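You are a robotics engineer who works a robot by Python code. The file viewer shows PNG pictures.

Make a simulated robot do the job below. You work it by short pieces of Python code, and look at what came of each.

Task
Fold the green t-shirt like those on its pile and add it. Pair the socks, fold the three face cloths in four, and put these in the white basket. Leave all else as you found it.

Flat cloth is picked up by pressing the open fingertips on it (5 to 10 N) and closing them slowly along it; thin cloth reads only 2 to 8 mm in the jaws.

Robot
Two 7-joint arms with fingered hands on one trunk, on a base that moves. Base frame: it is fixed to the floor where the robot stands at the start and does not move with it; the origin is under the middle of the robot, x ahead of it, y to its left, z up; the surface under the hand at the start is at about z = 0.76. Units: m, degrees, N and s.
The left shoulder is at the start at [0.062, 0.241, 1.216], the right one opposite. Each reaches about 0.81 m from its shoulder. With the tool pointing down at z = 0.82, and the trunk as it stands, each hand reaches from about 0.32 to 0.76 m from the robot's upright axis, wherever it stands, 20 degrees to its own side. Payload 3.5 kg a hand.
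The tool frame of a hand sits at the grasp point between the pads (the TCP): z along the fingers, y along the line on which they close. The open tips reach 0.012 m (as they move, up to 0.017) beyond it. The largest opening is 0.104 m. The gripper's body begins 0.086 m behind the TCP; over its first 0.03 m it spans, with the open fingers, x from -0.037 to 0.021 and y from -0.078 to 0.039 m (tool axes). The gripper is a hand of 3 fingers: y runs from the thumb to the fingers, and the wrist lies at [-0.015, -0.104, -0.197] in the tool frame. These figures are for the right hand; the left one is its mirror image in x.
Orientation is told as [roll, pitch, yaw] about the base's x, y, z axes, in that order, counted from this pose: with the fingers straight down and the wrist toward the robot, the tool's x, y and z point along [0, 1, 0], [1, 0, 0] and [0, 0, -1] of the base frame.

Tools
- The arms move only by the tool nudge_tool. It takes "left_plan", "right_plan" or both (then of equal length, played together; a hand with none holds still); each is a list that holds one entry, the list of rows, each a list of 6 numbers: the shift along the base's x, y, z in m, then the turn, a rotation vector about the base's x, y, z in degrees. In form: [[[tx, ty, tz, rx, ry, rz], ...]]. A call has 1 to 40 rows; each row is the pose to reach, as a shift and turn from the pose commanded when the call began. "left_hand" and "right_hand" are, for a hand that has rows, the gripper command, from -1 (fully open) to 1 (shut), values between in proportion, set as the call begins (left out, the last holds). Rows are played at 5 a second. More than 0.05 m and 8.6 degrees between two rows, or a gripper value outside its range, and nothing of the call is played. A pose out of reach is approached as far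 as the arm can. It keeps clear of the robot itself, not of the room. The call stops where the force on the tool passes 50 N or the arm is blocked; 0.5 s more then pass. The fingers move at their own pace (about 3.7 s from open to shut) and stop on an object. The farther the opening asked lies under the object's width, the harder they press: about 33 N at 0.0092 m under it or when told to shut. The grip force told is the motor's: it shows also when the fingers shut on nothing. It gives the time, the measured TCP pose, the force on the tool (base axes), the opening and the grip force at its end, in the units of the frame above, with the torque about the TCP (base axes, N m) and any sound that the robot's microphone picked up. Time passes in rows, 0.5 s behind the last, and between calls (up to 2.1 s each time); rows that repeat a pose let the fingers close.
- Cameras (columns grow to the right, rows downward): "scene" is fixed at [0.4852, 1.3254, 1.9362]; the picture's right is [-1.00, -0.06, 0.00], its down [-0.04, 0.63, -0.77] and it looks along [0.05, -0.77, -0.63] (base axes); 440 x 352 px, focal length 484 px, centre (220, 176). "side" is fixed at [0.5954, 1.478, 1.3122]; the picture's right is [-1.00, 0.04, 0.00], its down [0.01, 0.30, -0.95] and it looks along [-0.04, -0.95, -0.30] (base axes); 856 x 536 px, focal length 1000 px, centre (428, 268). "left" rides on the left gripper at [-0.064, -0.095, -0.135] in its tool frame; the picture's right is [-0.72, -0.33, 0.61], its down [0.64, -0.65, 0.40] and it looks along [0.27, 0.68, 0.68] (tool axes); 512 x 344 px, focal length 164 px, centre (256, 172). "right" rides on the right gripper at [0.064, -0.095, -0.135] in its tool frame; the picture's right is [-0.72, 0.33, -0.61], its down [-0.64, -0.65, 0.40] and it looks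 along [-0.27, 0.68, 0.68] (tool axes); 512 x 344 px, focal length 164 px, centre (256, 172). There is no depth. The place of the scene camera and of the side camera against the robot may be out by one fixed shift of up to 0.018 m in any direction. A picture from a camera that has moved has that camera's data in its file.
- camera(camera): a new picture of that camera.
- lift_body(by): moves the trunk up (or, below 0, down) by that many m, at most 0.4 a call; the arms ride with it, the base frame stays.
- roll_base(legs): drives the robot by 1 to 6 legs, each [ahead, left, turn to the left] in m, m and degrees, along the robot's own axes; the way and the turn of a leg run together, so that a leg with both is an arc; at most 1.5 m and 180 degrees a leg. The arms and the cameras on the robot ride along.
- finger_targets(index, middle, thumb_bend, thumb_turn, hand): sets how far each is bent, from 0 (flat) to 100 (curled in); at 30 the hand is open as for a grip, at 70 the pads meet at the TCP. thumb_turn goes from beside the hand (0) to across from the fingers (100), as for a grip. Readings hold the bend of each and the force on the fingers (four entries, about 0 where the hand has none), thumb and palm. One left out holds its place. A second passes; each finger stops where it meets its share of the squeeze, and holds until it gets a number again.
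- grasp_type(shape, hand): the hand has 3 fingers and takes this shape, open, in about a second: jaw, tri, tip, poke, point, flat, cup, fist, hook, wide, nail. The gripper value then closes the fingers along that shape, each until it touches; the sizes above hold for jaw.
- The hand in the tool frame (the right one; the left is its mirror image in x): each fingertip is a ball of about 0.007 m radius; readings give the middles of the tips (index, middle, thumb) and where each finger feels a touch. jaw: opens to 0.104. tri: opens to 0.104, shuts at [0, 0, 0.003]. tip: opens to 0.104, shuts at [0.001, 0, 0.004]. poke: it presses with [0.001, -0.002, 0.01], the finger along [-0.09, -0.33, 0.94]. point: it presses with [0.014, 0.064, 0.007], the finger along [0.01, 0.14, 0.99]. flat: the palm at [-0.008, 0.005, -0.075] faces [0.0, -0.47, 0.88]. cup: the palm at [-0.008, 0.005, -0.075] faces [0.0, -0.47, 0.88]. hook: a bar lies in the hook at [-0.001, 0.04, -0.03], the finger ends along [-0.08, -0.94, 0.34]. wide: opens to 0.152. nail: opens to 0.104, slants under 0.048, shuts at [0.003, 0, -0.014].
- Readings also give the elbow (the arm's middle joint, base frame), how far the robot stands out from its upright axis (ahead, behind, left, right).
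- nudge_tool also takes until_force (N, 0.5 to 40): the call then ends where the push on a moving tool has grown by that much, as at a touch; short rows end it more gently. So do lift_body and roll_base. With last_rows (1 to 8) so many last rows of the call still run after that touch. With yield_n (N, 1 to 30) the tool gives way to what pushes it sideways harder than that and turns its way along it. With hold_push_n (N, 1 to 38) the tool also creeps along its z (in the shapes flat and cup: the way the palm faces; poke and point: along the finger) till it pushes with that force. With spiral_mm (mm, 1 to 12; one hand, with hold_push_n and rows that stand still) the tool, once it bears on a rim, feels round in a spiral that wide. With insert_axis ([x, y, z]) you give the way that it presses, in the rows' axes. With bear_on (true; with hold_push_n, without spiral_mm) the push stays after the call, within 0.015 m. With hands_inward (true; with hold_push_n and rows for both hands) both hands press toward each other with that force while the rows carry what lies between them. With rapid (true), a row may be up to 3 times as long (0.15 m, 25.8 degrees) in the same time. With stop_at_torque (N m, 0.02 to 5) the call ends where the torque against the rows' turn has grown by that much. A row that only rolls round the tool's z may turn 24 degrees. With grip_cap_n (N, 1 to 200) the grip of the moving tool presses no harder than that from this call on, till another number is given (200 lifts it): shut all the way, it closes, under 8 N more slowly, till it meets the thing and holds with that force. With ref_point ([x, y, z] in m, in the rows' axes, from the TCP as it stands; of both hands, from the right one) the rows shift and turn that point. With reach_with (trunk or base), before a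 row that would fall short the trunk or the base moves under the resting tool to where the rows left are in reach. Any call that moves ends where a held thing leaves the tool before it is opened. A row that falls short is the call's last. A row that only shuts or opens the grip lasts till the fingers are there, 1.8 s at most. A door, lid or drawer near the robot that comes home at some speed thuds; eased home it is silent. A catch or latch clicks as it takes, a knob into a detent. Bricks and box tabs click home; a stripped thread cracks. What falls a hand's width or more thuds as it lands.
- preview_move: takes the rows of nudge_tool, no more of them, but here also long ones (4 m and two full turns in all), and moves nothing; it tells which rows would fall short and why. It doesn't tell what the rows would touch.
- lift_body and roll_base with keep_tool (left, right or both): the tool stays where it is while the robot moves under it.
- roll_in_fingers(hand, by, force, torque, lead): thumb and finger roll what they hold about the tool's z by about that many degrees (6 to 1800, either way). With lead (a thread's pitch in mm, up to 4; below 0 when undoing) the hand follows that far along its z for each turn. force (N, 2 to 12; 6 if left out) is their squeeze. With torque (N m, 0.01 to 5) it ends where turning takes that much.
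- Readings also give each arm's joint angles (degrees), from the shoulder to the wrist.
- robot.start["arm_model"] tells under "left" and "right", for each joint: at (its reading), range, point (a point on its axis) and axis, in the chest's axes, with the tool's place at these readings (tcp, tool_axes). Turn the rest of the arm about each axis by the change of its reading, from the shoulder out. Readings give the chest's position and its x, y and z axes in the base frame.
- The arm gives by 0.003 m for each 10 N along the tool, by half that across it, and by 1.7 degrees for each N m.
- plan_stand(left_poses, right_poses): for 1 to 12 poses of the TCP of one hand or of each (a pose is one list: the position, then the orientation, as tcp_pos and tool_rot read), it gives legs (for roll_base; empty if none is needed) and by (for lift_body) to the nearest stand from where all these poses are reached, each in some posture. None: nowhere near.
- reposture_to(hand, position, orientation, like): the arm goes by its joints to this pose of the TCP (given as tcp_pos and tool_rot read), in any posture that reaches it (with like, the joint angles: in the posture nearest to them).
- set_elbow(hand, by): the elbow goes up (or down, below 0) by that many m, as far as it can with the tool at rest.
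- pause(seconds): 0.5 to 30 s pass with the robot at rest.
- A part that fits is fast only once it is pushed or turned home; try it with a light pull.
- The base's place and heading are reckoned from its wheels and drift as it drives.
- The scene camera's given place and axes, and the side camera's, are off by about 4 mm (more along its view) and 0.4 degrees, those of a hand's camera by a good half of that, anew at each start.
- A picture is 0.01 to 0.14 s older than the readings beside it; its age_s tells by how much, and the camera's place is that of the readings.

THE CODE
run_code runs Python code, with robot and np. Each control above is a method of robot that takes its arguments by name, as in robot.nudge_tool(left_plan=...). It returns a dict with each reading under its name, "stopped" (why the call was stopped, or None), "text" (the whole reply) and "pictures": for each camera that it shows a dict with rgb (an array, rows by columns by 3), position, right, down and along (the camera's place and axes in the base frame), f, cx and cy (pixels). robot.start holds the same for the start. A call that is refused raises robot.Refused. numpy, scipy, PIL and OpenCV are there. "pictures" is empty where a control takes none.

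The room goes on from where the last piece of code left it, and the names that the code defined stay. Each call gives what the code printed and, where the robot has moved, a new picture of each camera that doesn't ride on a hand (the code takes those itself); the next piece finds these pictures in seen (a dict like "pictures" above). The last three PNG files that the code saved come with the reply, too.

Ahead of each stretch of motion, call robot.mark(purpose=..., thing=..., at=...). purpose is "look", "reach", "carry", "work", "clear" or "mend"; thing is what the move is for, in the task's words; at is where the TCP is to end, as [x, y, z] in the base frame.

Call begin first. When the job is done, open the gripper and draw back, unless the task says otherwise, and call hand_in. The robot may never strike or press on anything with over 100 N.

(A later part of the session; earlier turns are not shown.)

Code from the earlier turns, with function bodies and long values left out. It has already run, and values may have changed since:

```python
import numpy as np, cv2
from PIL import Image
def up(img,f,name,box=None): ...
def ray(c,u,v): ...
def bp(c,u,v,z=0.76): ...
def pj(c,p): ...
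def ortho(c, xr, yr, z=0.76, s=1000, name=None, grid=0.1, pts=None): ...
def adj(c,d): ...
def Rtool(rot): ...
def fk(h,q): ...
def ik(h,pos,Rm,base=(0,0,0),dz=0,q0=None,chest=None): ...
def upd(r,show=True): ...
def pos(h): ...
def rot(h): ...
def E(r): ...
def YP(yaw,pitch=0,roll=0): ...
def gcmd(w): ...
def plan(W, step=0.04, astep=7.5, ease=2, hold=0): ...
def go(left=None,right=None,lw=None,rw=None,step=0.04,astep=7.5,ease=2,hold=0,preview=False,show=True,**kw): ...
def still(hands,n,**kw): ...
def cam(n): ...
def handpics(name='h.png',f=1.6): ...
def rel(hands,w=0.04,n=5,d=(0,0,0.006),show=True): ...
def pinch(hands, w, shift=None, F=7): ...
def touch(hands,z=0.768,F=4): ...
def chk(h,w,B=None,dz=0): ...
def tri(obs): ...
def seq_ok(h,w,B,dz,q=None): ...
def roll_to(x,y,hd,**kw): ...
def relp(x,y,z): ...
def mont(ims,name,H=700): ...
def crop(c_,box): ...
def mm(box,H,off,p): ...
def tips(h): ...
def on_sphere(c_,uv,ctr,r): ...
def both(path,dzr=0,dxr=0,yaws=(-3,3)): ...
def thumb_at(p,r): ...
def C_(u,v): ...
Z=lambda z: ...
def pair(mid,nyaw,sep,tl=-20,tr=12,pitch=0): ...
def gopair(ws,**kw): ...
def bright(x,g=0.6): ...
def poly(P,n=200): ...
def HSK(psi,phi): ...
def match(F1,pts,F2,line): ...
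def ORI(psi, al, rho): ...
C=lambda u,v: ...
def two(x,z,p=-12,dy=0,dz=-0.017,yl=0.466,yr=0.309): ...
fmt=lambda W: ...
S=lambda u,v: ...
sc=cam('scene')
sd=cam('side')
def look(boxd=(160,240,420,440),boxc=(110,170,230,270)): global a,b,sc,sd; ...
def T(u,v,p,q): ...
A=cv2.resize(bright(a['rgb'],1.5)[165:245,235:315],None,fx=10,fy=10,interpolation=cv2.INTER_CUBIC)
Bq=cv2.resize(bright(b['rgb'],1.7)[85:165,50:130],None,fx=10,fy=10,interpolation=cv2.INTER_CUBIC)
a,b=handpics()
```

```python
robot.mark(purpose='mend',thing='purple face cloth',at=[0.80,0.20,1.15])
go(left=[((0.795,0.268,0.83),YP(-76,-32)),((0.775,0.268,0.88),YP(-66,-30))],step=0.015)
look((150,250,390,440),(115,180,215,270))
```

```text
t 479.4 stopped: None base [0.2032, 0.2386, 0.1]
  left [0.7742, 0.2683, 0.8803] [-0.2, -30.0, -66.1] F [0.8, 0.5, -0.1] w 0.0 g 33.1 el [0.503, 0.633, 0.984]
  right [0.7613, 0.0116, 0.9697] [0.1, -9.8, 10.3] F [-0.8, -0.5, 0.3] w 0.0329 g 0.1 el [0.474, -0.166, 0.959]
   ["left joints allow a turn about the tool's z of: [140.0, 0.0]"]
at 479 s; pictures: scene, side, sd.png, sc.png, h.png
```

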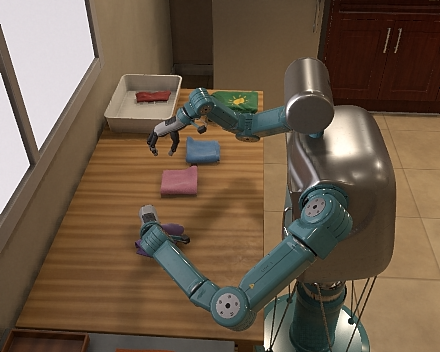

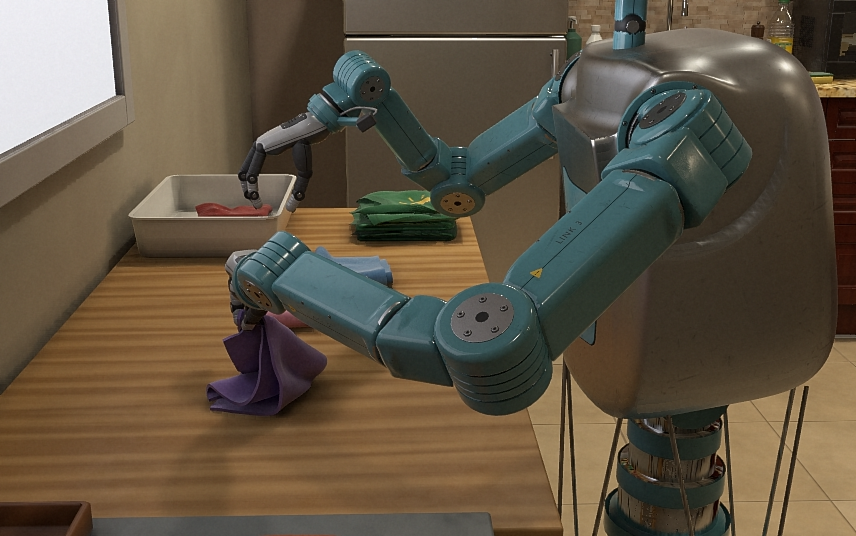

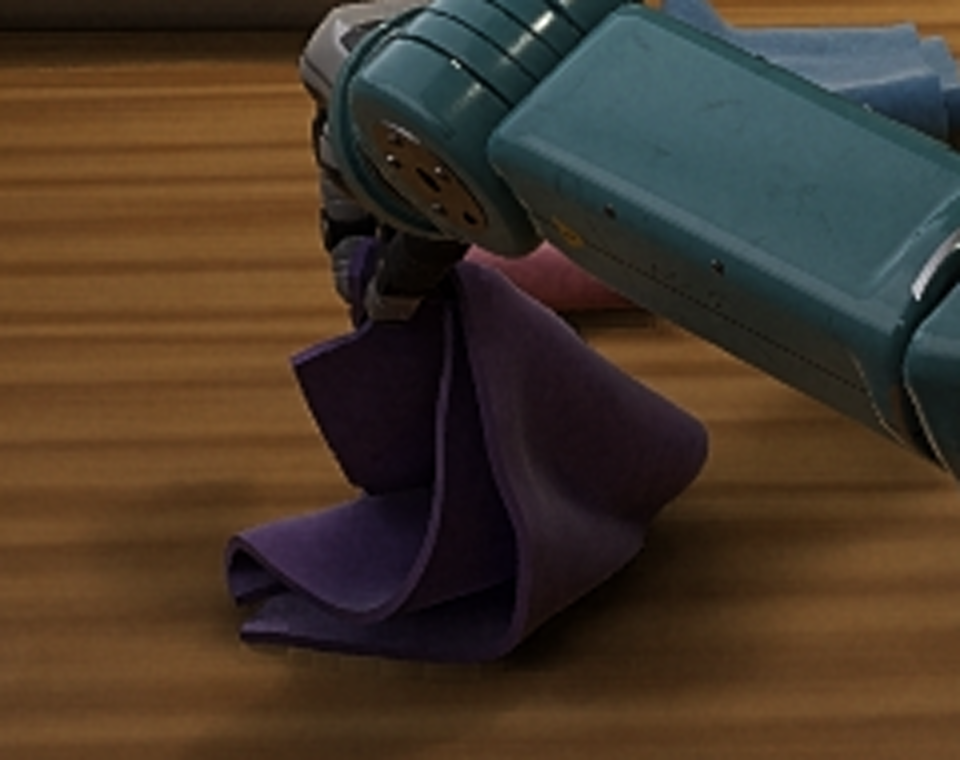

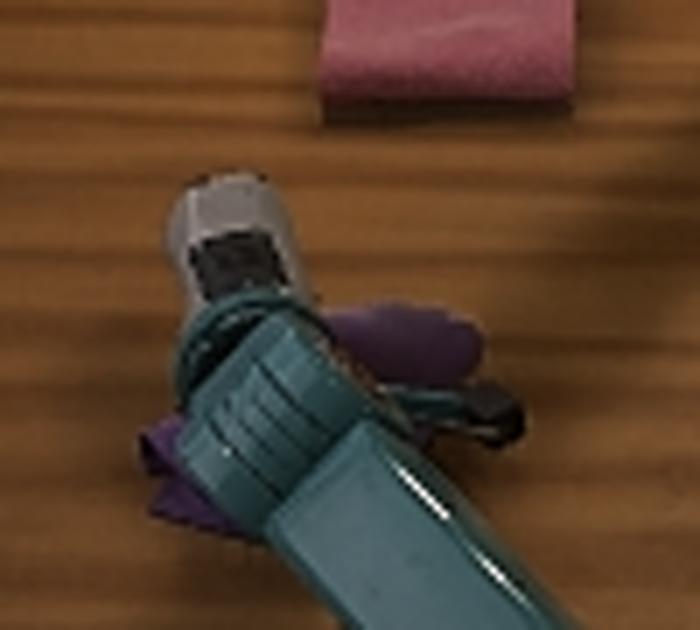

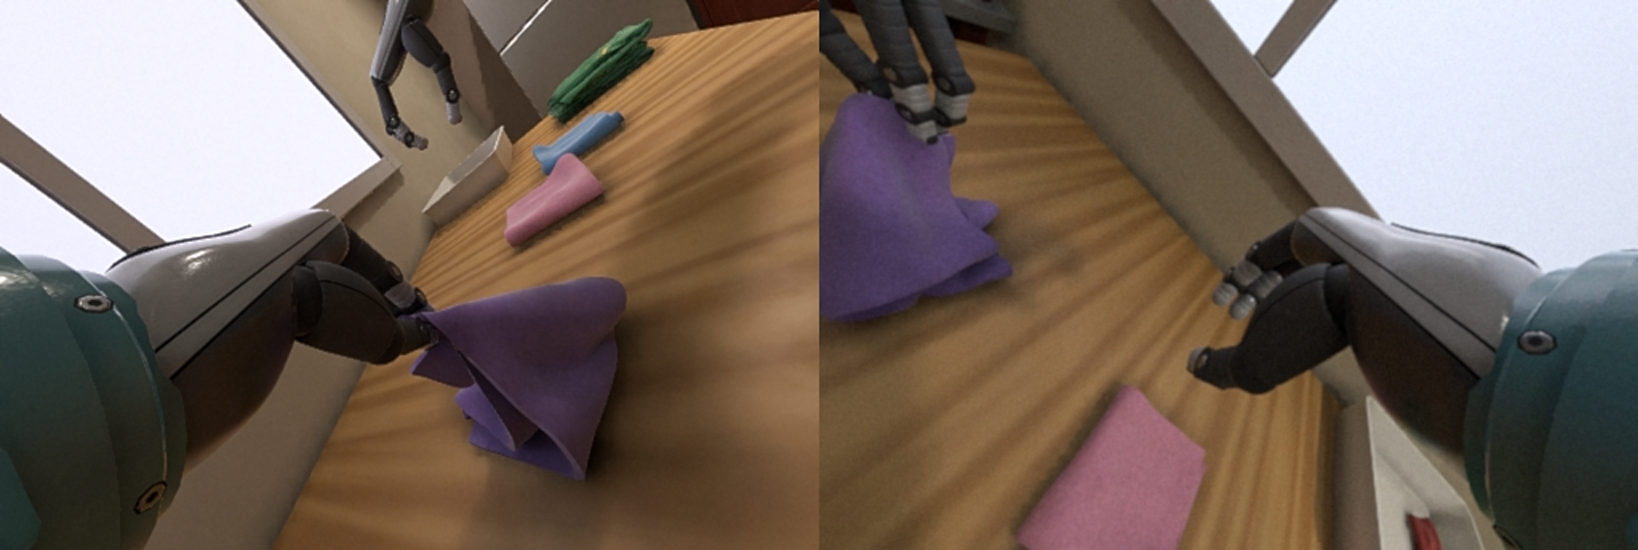

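```python
w=[((0.73,0.272,0.905),YP(-70,-26)),((0.66,0.278,0.89),YP(-78,-20)),((0.605,0.282,0.85),YP(-84,-15)),((0.572,0.284,0.805),YP(-88,-10))]
chk('left',w,dz=-0.08)
robot.mark(purpose='mend',thing='purple face cloth',at=[0.572,0.284,0.805])
go(left=w,step=0.018)
look((180,280,480,440),(125,190,245,280))
```

```text
left [0.73  0.272 0.905] [  0. -26. -70.] [ 63.  37. -61.  96.  92. -41. -31.] 0.0 [0.48 0.64 1.01]
left [0.66  0.278 0.89 ] [  0. -20. -78.] [ 62.  42. -64. 108.  91. -46. -29.] 0.0 [0.47 0.66 1.01]
left [0.605 0.282 0.85 ] [ -0. -15. -84.] [ 59.  45. -68. 114.  86. -47. -29.] 0.0 [0.46 0.67 1.  ]
left [0.572 0.284 0.805] [  0. -10. -88.] [ 56.  44. -73. 116.  80. -48. -29.] 0.0 [0.45 0.67 0.99]
t 483.0 stopped: None base [0.2032, 0.2386, 0.1]
  left [0.5717, 0.2842, 0.8046] [0.0, -10.0, -87.9] F [0.4, -0.8, 0.8] w 0.0 g 32.8 el [0.466, 0.676, 0.986]
  right [0.7613, 0.0116, 0.9697] [0.1, -9.8, 10.3] F [-1.0, -0.5, 0.3] w 0.0329 g 0.1 el [0.473, -0.166, 0.959]
   ["left joints allow a turn about the tool's z of: [190.0, -120.0]"]
at 483 s; pictures: scene, side, sd.png, sc.png, h.png
```

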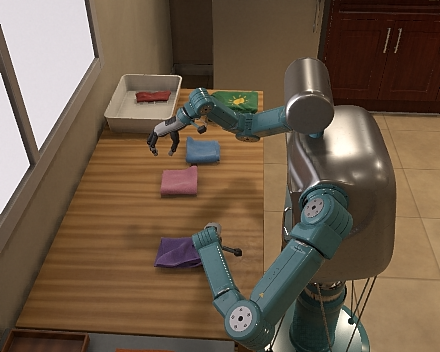

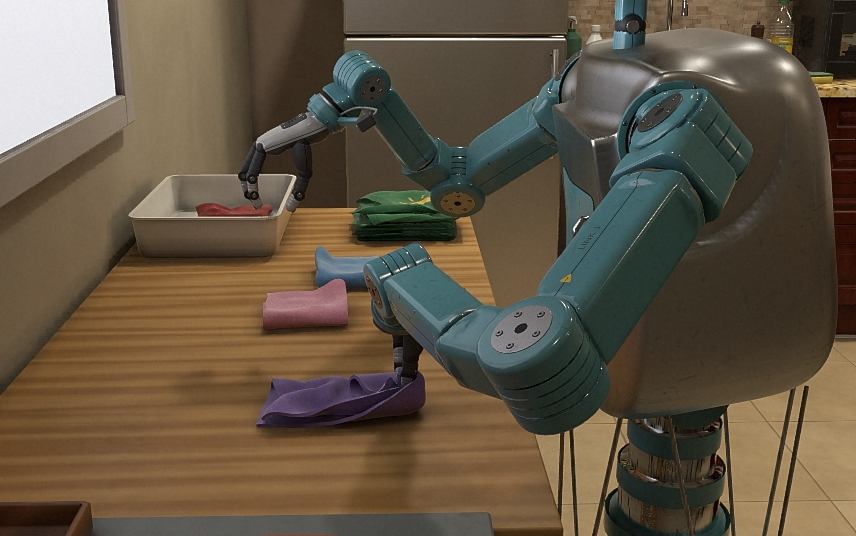

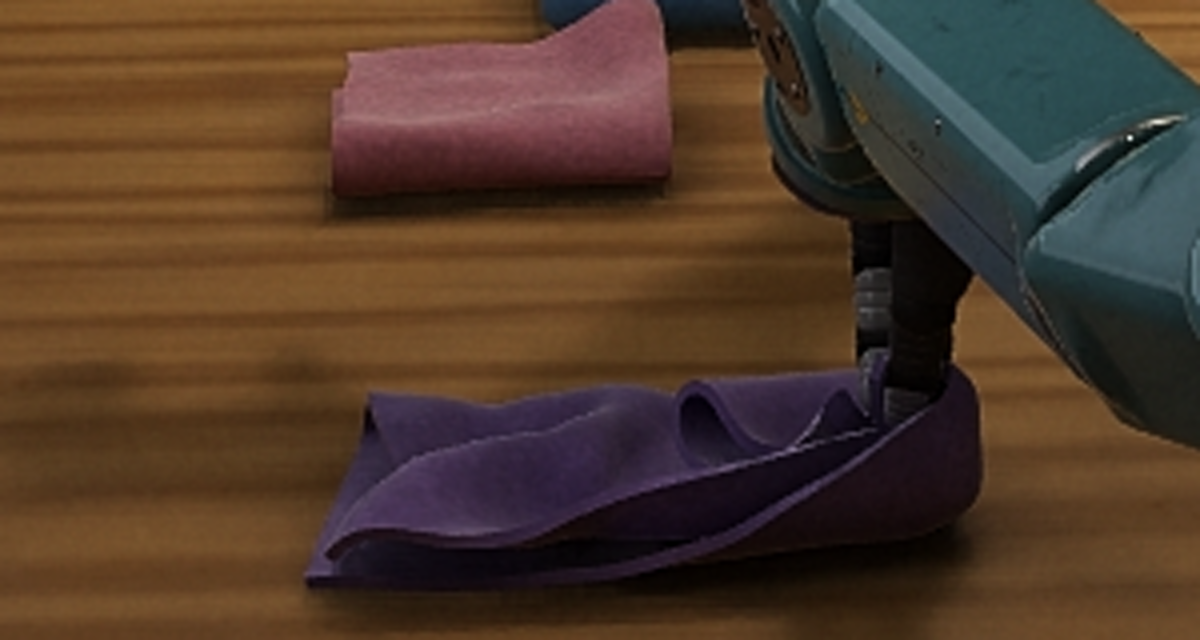

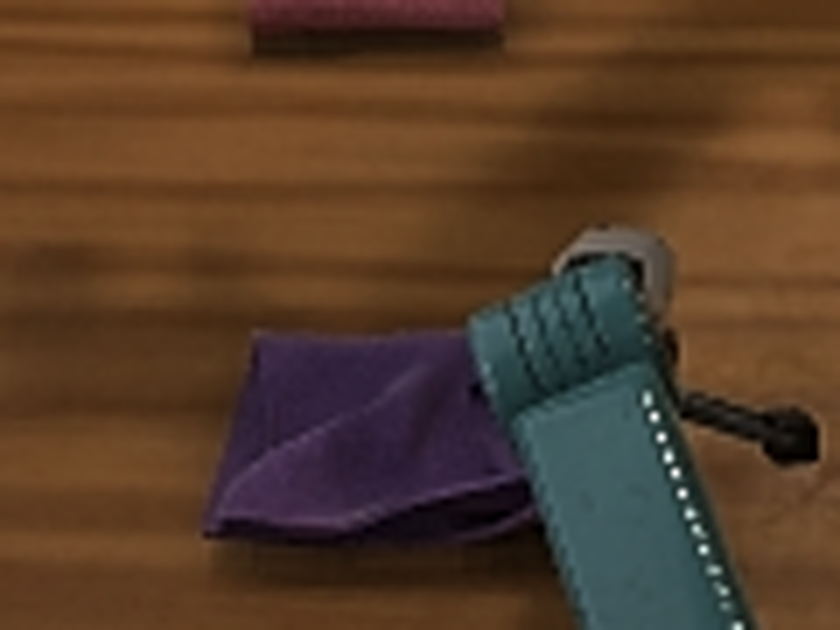

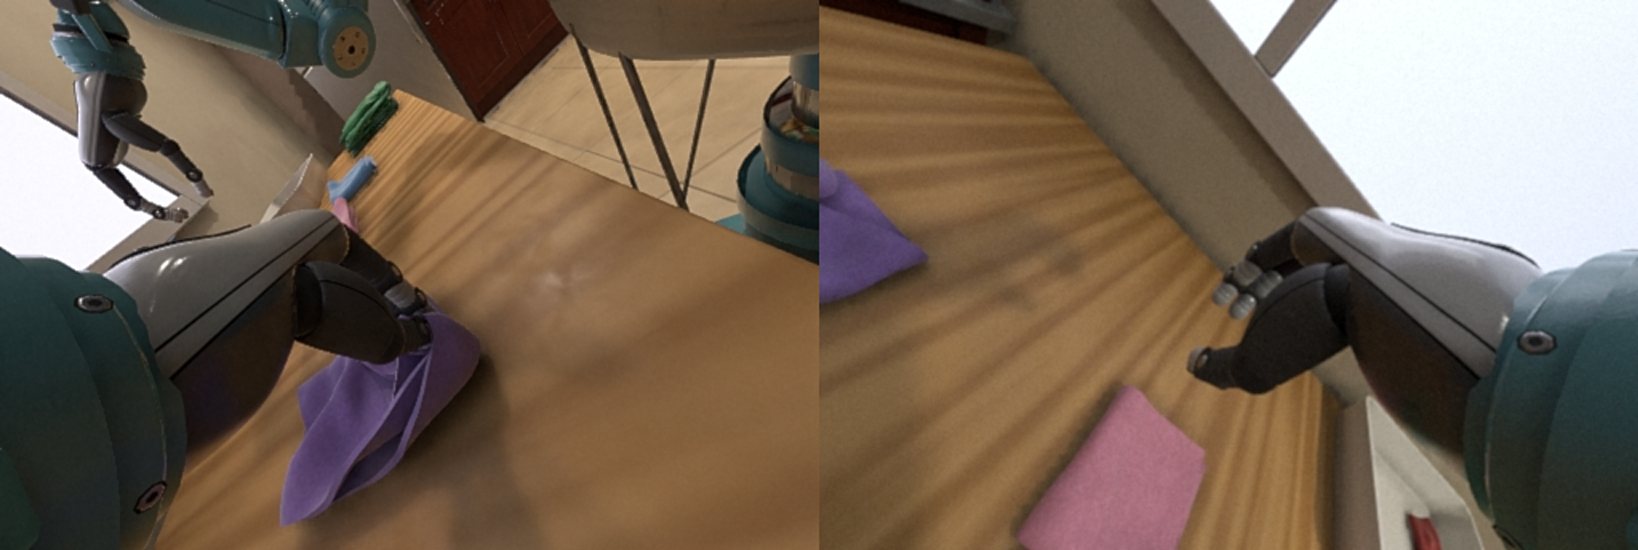

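```python
robot.mark(purpose='clear',thing='purple face cloth',at=[0.54,0.31,0.90])
go(left=[((0.555,0.29,0.800),None),((0.548,0.296,0.802),None)],lw=0.035,step=0.004,ease=0)
go(left=[((0.54,0.305,0.84),YP(-80,-10)),((0.55,0.32,0.91),YP(-35,-10))],step=0.025)
look((180,280,480,440),(125,190,245,280))
```

```text
t 485.1 stopped: None base [0.2032, 0.2386, 0.1]
  left [0.5486, 0.2958, 0.8019] [0.1, -9.9, -87.9] F [0.5, -0.1, 0.2] w 0.0364 g 0.0 el [0.45, 0.691, 0.988]
  right [0.7613, 0.0116, 0.9696] [0.1, -9.8, 10.3] F [-0.9, -0.7, 0.5] w 0.0329 g 0.0 el [0.473, -0.166, 0.959]
   ["left joints allow a turn about the tool's z of: [260.0, -110.0]"]
t 486.4 stopped: None base [0.2032, 0.2386, 0.1]
  left [0.541, 0.3113, 0.8698] [-0.2, -9.9, -68.6] F [1.1, -0.2, -0.5] w 0.0364 g 0.0 el [0.434, 0.712, 1.004]
  right [0.7613, 0.0116, 0.9695] [0.1, -9.8, 10.3] F [-0.8, -0.5, 0.5] w 0.0329 g 0.1 el [0.473, -0.166, 0.959]
   ['left hand out of reach, approached as far as the arm can: row 5 (row 5: joint 4 at its end (1 is at the shoulder); short by 0.012 m and 5.0 degrees)', "left joints allow a turn about the tool's z of: [230.0, 0.0]"]
at 486 s; pictures: scene, side, sd.png, sc.png, h.png
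```

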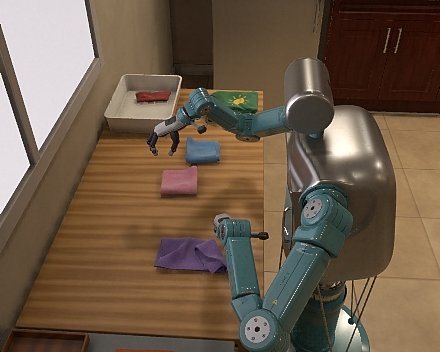

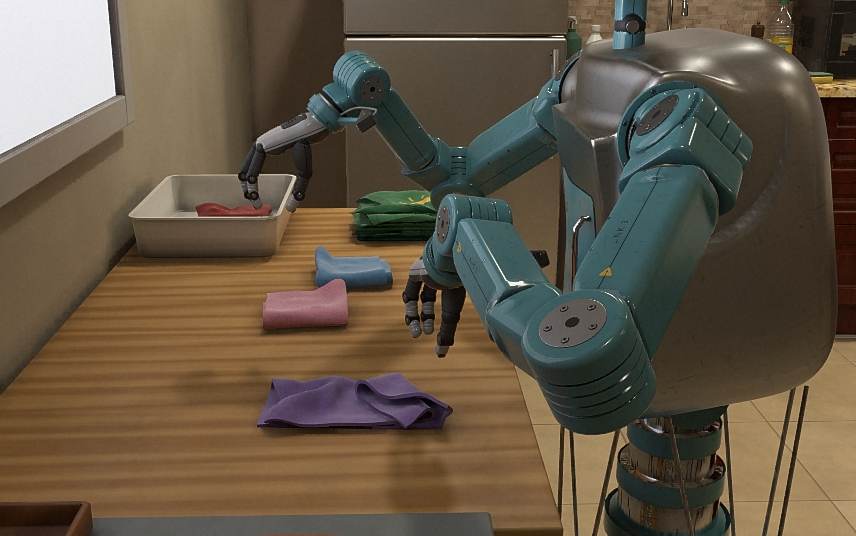

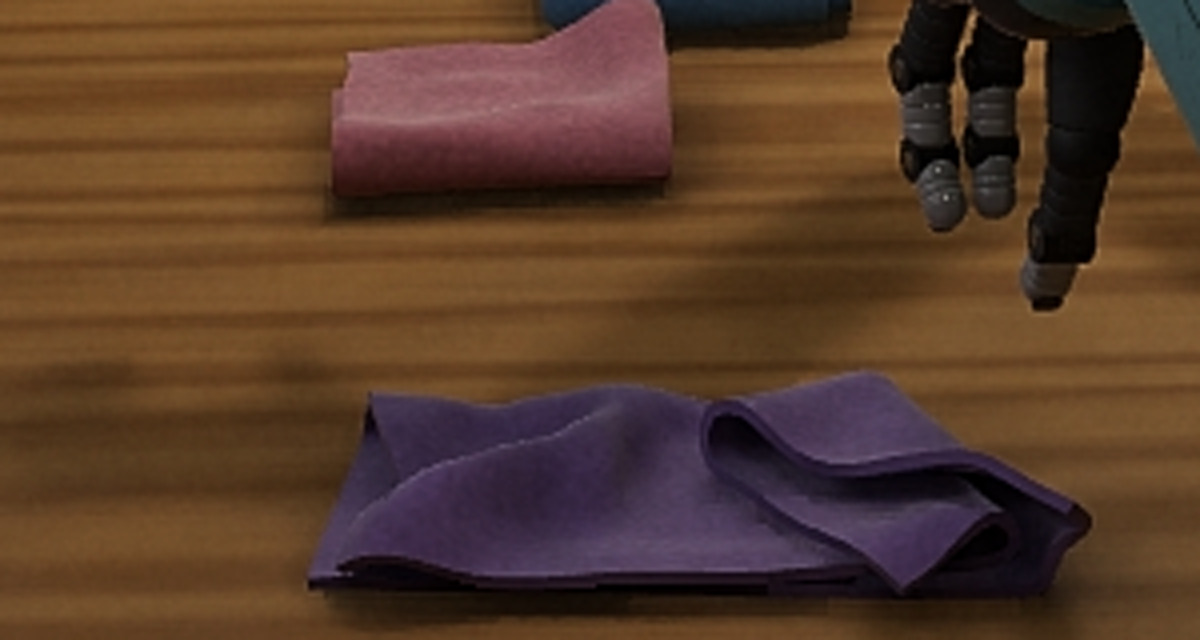

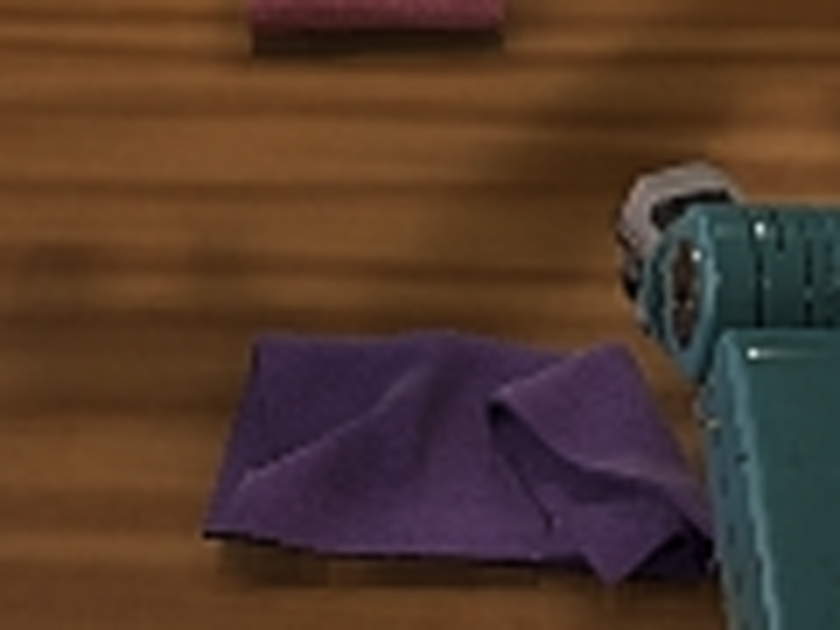

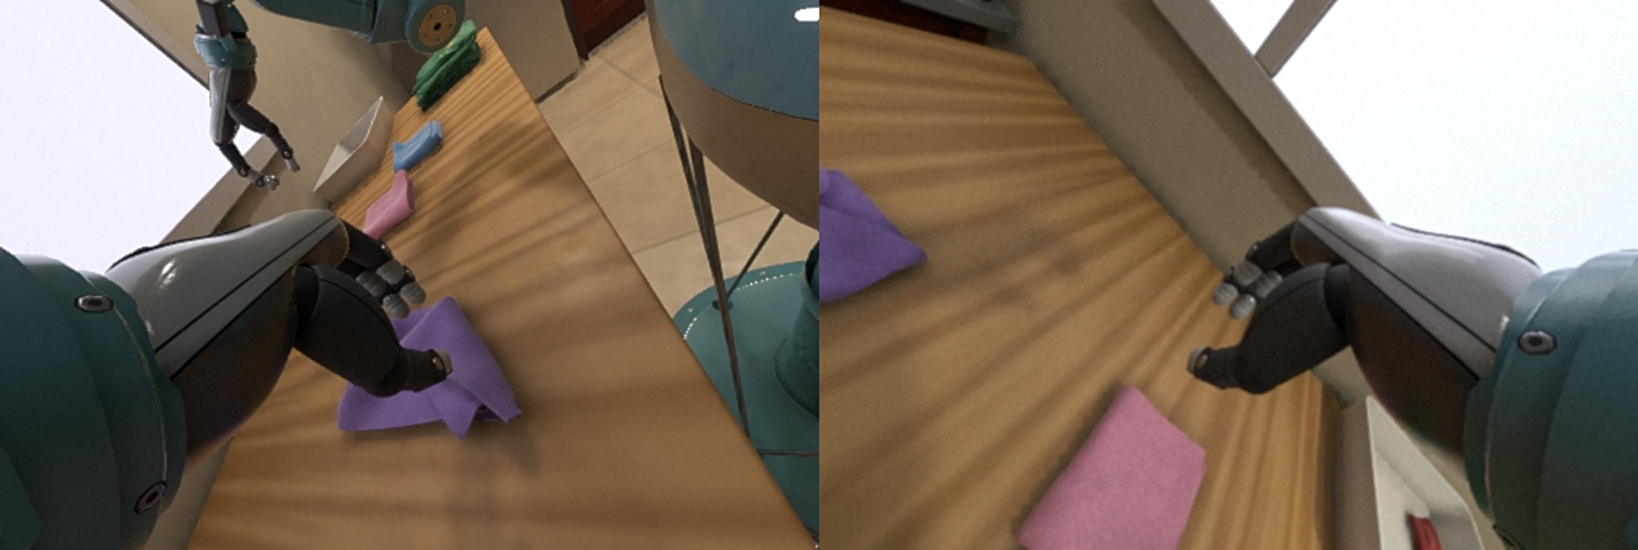

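```python
up(bright(sd['rgb'],1.8),12,'sd.png',(350,365,460,440)); up(bright(a['rgb'],1.3),9,'h.png',(230,175,340,285))
def S(u,v): return (180+u/4,280+v/4)
print('c1',tri([(sd,S(1088,518)),(a,(521/1.6,413/1.6))]))
print('c2',tri([(sd,S(905,590)),(a,(462/1.6,438/1.6)),(sc,(125+612/7,190+584/7))]))
print('loop',tri([(sd,S(705,415)),(sc,(125+492/7,190+400/7))]))
print('nearclosed',tri([(sd,S(872,375)),(sc,(125+620/7,190+346/7)),(a,(450/1.6,297/1.6))]))
print('c4',tri([(sd,S(308,583)),(sc,(125+204/7,190+537/7)),(a,(338/1.6,430/1.6))]))
print('farclosed',tri([(sd,S(368,397)),(sc,(125+254/7,190+340/7))]))
```

```text
c1 (array([0.5167, 0.349 , 0.7881]), [np.float64(0.8), np.float64(1.0)])
c2 (array([0.5741, 0.3593, 0.7707]), [np.float64(0.2), np.float64(0.7), np.float64(0.3)])
loop (array([0.6353, 0.2739, 0.7918]), [np.float64(1.1), np.float64(0.5)])
nearclosed (array([0.5791, 0.221 , 0.7784]), [np.float64(3.3), np.float64(0.9), np.float64(1.7)])
c4 (array([0.7573, 0.3408, 0.7671]), [np.float64(0.5), np.float64(0.1), np.float64(0.5)])
farclosed (array([0.7495, 0.2356, 0.7837]), [np.float64(0.1), np.float64(0.0)])
at 486 s; pictures: sd.png, h.png
```

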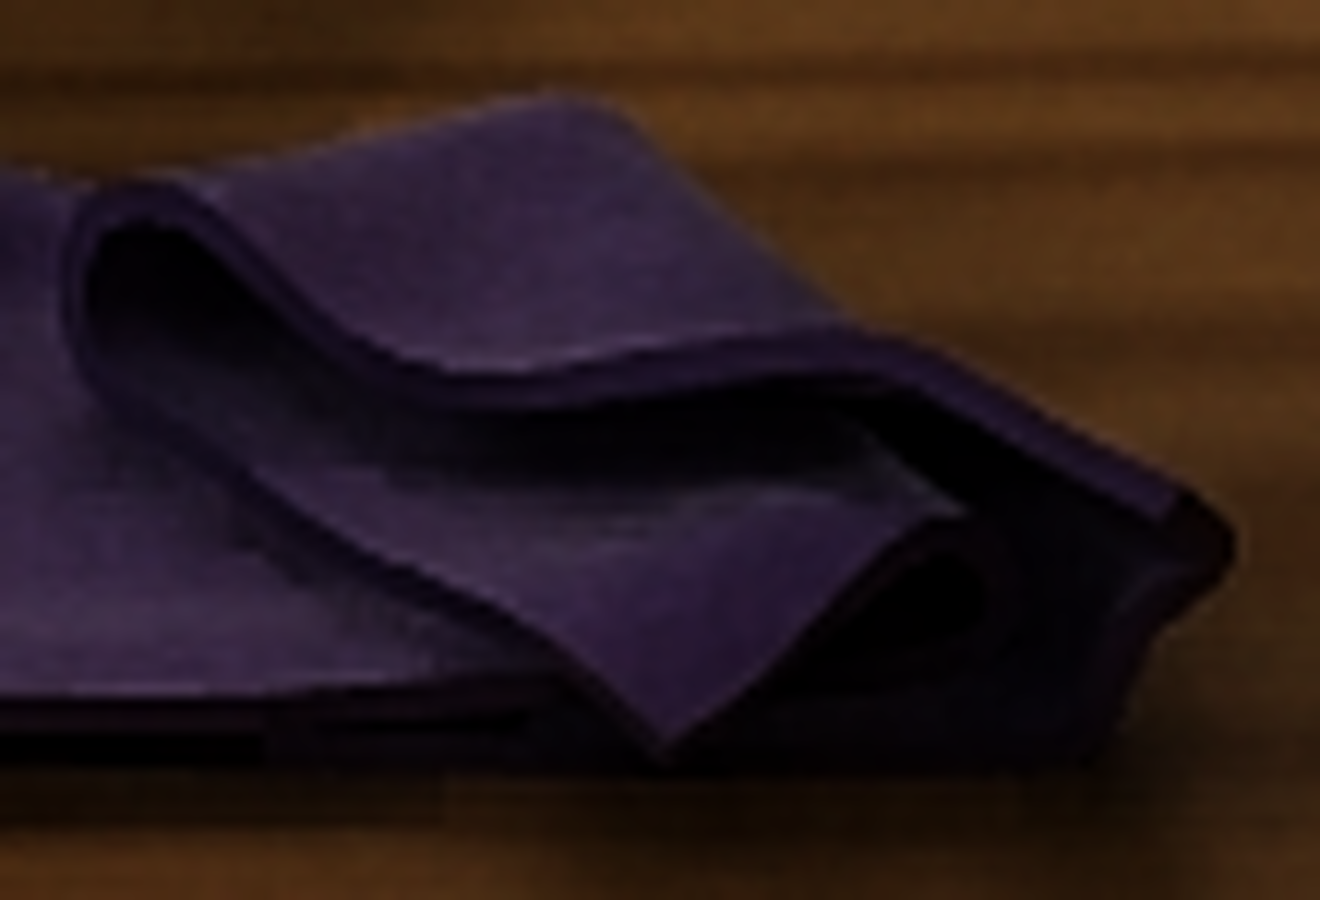

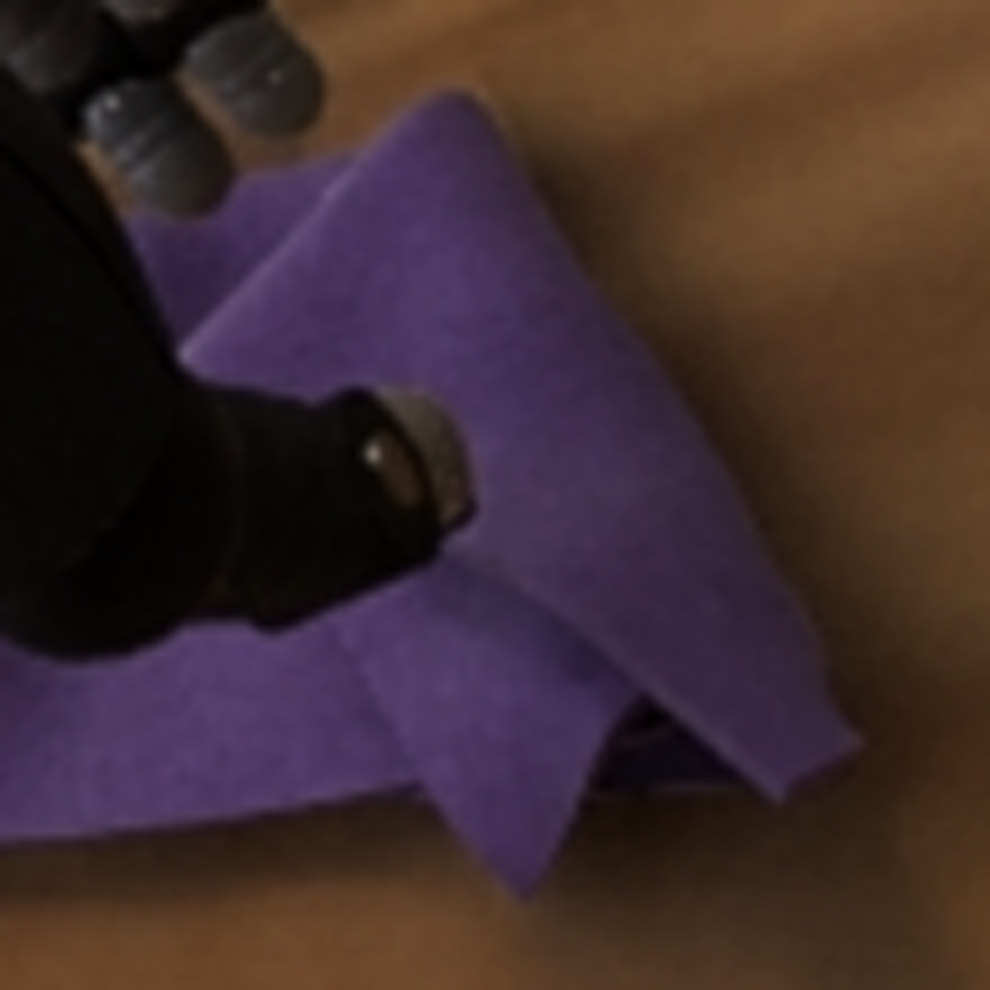

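```python
def T2(u,v,p,q): return tri([(sd,(350+u/12,365+v/12)),(a,(230+p/9,175+q/9))])
print('tip',T2(1165,515,780,803)); print('apex',T2(1235,545,863,742)); print('arch2',T2(960,515,650,700)); print('c2',T2(665,755,527,903)); print('edge mid',T2(820,335,520,580))
print('low edge',bp(a,230+700/9,175+785/9,0.767), bp(sd,350+1090/12,365+752/12,0.766))
chk('left',[((0.52,0.345,0.785),YP(0,-5)),((0.52,0.345,0.85),YP(0,-5)),((0.6,0.3,1.0),YP(-10,-15)),((0.72,0.22,1.16),YP(-20,-30))],B=(0.10,0.24,0),dz=0)
```

```text
tip (array([0.5242, 0.3558, 0.7941]), [np.float64(0.1), np.float64(0.1)])
apex (array([0.516 , 0.3483, 0.7868]), [np.float64(0.3), np.float64(0.4)])
arch2 (array([0.544 , 0.3404, 0.787 ]), [np.float64(0.2), np.float64(0.2)])
c2 (array([0.5753, 0.3607, 0.7707]), [np.float64(0.1), np.float64(0.1)])
edge mid (array([0.557 , 0.3254, 0.7999]), [np.float64(1.2), np.float64(1.2)])
low edge [0.54779232 0.34682666 0.767     ] [0.53138983 0.35253403 0.766     ]
left [0.52  0.345 0.785] [ 0. -5.  0.] [ 29.  30. -64. 115.  -6. -80.  69.] 0.0 [0.28 0.61 0.97]
left [0.52  0.345 0.85 ] [ 0. -5.  0.] [ 33.  31. -61. 125.   0. -91.  65.] 0.0 [0.3  0.61 0.98]
left [0.6 0.3 1. ] [  0. -15. -10.] [ 53.  23. -54. 123.  13. -95.  53.] 0.0 [0.38 0.58 1.03]
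left [0.72 0.22 1.16] [ -0. -30. -20.] [ 75.   9. -49.  96.  20. -77.  40.] 0.0 [0.45 0.51 1.12]
at 486 s; pictures: none, as the robot has not moved
```

```python
w=[((0.48,0.35,0.87),YP(-35,-28)),((0.495,0.352,0.81),YP(-25,-38)),((0.508,0.347,0.793),YP(-25,-38)),((0.524,0.341,0.791),YP(-25,-38))]
for B in [(0.10,0.24,0),(0.06,0.24,0)]: chk('left',w,B=B,dz=0)
```

```text
left [0.48 0.35 0.87] [  0. -28. -35.] [ -2.  44. -35. 134.   3. -36.  29.] 0.0 [0.15 0.68 0.99]
left [0.495 0.352 0.81 ] [  0. -38. -25.] [-16.  23. -23. 117. -13. -13.  24.] 0.0 [0.08 0.59 0.95]
left [0.508 0.347 0.793] [  0. -38. -25.] [-14.  21. -24. 112. -13. -11.  24.] 0.0 [0.09 0.58 0.94]
left [0.524 0.341 0.791] [  0. -38. -25.] [-10.  20. -25. 109. -13. -11.  24.] 0.0 [0.1  0.57 0.93]
left [0.48 0.35 0.87] [  0. -28. -35.] [  8.  44. -38. 128.   8. -35.  29.] 0.0 [0.15 0.68 0.99]
left [0.495 0.352 0.81 ] [  0. -38. -25.] [ -8.  23. -25. 112. -10. -15.  24.] 0.0 [0.08 0.59 0.94]
left [0.508 0.347 0.793] [  0. -38. -25.] [ -5.  21. -26. 107. -10. -12.  24.] 0.0 [0.09 0.58 0.93]
left [0.524 0.341 0.791] [  0. -38. -25.] [ -2.  20. -27. 104. -10. -12.  24.] 0.0 [0.1  0.57 0.93]
at 486 s; pictures: none, as the robot has not moved
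```

```python
robot.mark(purpose='mend',thing='purple face cloth',at=[0.524,0.341,0.791])
roll_to(0.10,0.24,0)
upd(robot.lift_body(by=0.08))
w=[((0.48,0.345,0.87),YP(-40,-28)),((0.495,0.352,0.81),YP(-25,-38)),((0.503,0.349,0.795),YP(-25,-38))]
go(left=w,preview=True)
go(left=w,lw=0.03,step=0.025)
print(tips('left').round(4))
look((300,330,520,450),(165,200,265,280))
up(bright(a['rgb'],1.3),8,'h.png',(220,140,340,260))
for nm,p in [('tip',(0.5242,0.3558,0.7941)),('apex',(0.516,0.3483,0.7868)),('arch2',(0.544,0.3404,0.787)),('c2',(0.5753,0.3607,0.7707))]:
    print(nm,((pj(a,np.array(p))-[220,140])*8).round())
```

```text
t 487.9 stopped: None base [0.1081, 0.2403, -0.4]
  left [0.4375, 0.3125, 0.8699] [-0.1, -9.9, -68.8] F [0.1, -0.6, -0.5] w 0.0364 g 0.0 el [0.331, 0.713, 1.004]
  right [0.6574, 0.0124, 0.9701] [0.1, -9.9, 10.3] F [-0.8, -0.7, 0.6] w 0.0329 g 0.1 el [0.37, -0.165, 0.96]
t 489.4 stopped: None base [0.1076, 0.2403, -0.4]
  left [0.438, 0.3126, 0.9489] [-0.3, -9.9, -68.7] F [0.2, -0.8, 0.2] w 0.0364 g 0.1 el [0.305, 0.701, 1.065]
  right [0.6583, 0.0125, 1.0485] [0.1, -9.7, 10.3] F [-0.8, -0.7, 1.0] w 0.0329 g 0.0 el [0.356, -0.157, 1.046]
10 rows every row is in reach
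left fingertips at the last pose, as now bent (base frame): [[0.521, 0.334, 0.808], [0.528, 0.349, 0.808], [0.486, 0.357, 0.777]]
t 491.8 stopped: None base [0.1076, 0.2403, -0.4]
  left [0.5029, 0.3487, 0.796] [0.4, -38.1, -25.2] F [1.2, 0.7, -1.0] w 0.0308 g 0.1 el [0.086, 0.584, 0.943]
  right [0.6577, 0.0123, 1.0499] [0.1, -9.8, 10.3] F [-0.8, -0.3, 0.6] w 0.0329 g 0.1 el [0.356, -0.158, 1.047]
   ["left joints allow a turn about the tool's z of: [110.0, -20.0]"]
[[0.5175 0.3355 0.806 ]
 [0.5259 0.3502 0.8069]
 [0.488  0.3564 0.7797]]
tip [282. 535.]
apex [365. 543.]
arch2 [355. 476.]
c2 [299. 593.]
at 492 s; pictures: scene, side, sd.png, sc.png, h.png
```

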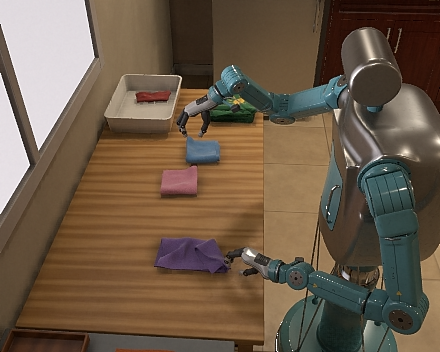

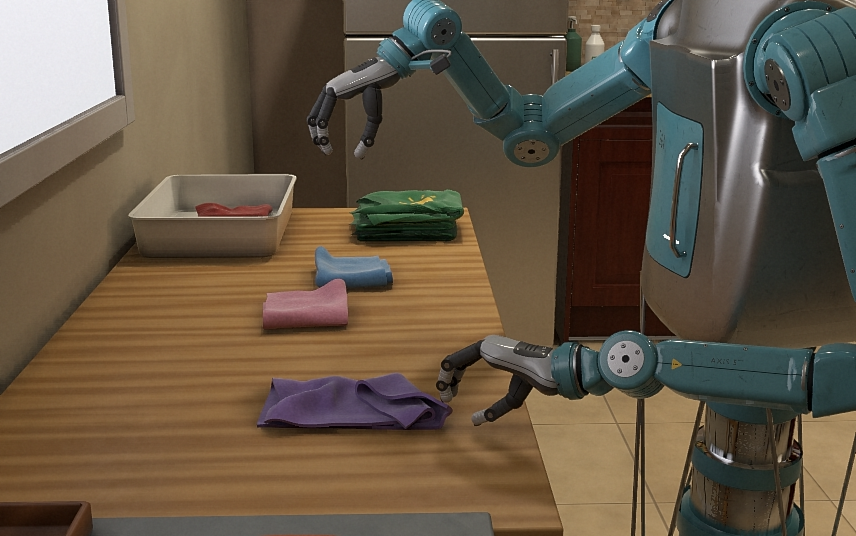

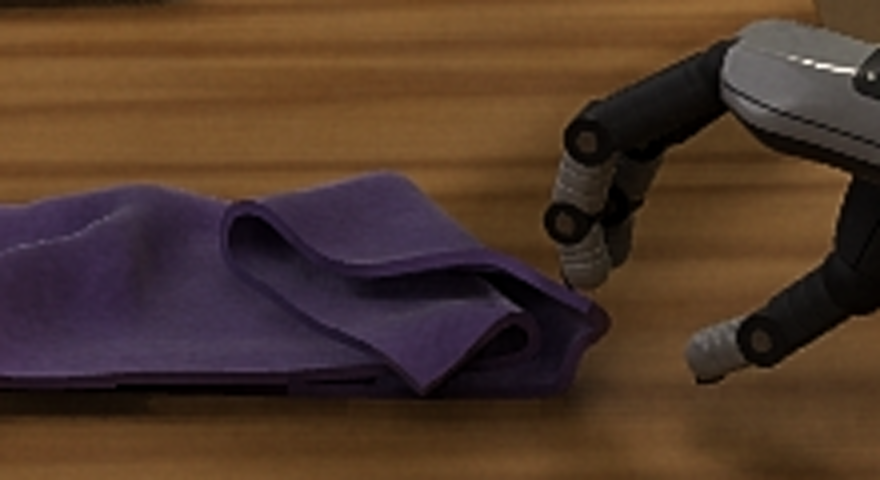

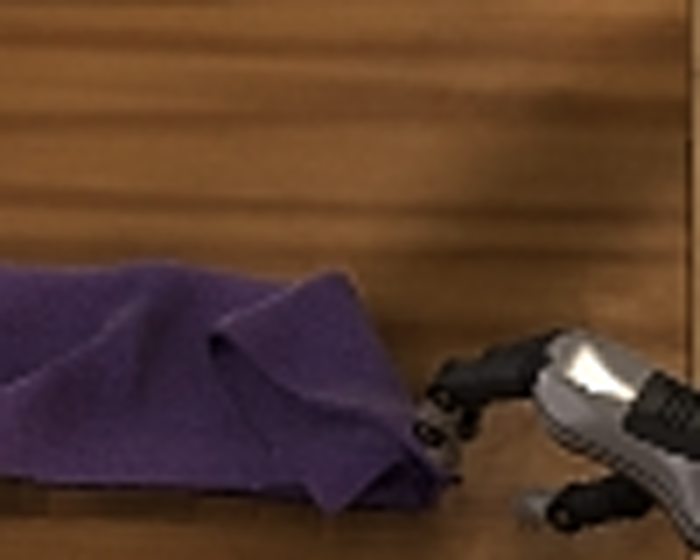

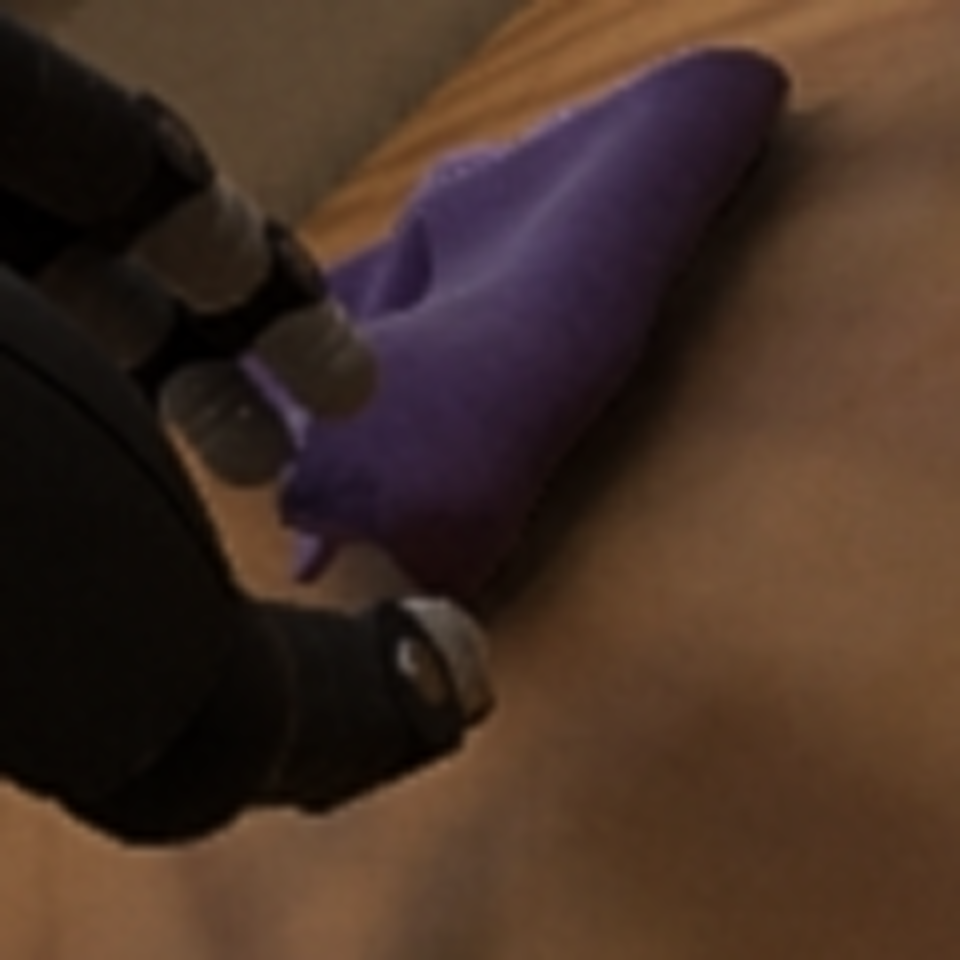

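```python
go(left=[((0.515,0.343,0.7945),None),((0.526,0.338,0.792),None)],step=0.006,ease=0)
still(['left'],2,left_hand=1)
go(left=[((0.52,0.34,0.82),None),((0.525,0.34,0.85),YP(-25,-35))],step=0.012)
look((300,300,520,450),(165,200,265,280))
up(bright(a['rgb'],1.3),6,'h.png',(220,130,380,290))
```

```text
t 493.2 stopped: None base [0.1076, 0.2403, -0.4]
  left [0.5255, 0.338, 0.7917] [0.3, -38.0, -25.1] F [1.6, 0.9, -0.5] w 0.0308 g 0.1 el [0.109, 0.575, 0.935]
  right [0.6576, 0.0123, 1.05] [0.1, -9.8, 10.3] F [-0.9, -0.2, 0.7] w 0.0329 g 0.1 el [0.356, -0.158, 1.047]
   ["left joints allow a turn about the tool's z of: [120.0, -20.0]"]
t 496.0 stopped: None base [0.1076, 0.2403, -0.4]
  left [0.5255, 0.3379, 0.7919] [0.3, -38.0, -25.2] F [1.5, 0.7, -0.6] w 0.0 g 33.0 el [0.109, 0.575, 0.935]
  right [0.6577, 0.0123, 1.05] [0.1, -9.8, 10.3] F [-1.0, -0.3, 0.5] w 0.0329 g 0.0 el [0.356, -0.158, 1.047]
   ["left joints allow a turn about the tool's z of: [120.0, -20.0]"]
t 498.0 stopped: None base [0.1076, 0.2403, -0.4]
  left [0.525, 0.3402, 0.8495] [0.1, -35.0, -25.0] F [1.3, 0.8, 0.0] w 0.0 g 3.0 el [0.133, 0.613, 0.947]
  right [0.6577, 0.0124, 1.0501] [0.1, -9.8, 10.3] F [-0.8, -0.6, 0.7] w 0.0329 g 0.1 el [0.356, -0.158, 1.047]
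   ["left joints allow a turn about the tool's z of: [100.0, -30.0]"]
at 498 s; pictures: scene, side, sd.png, sc.png, h.png
```

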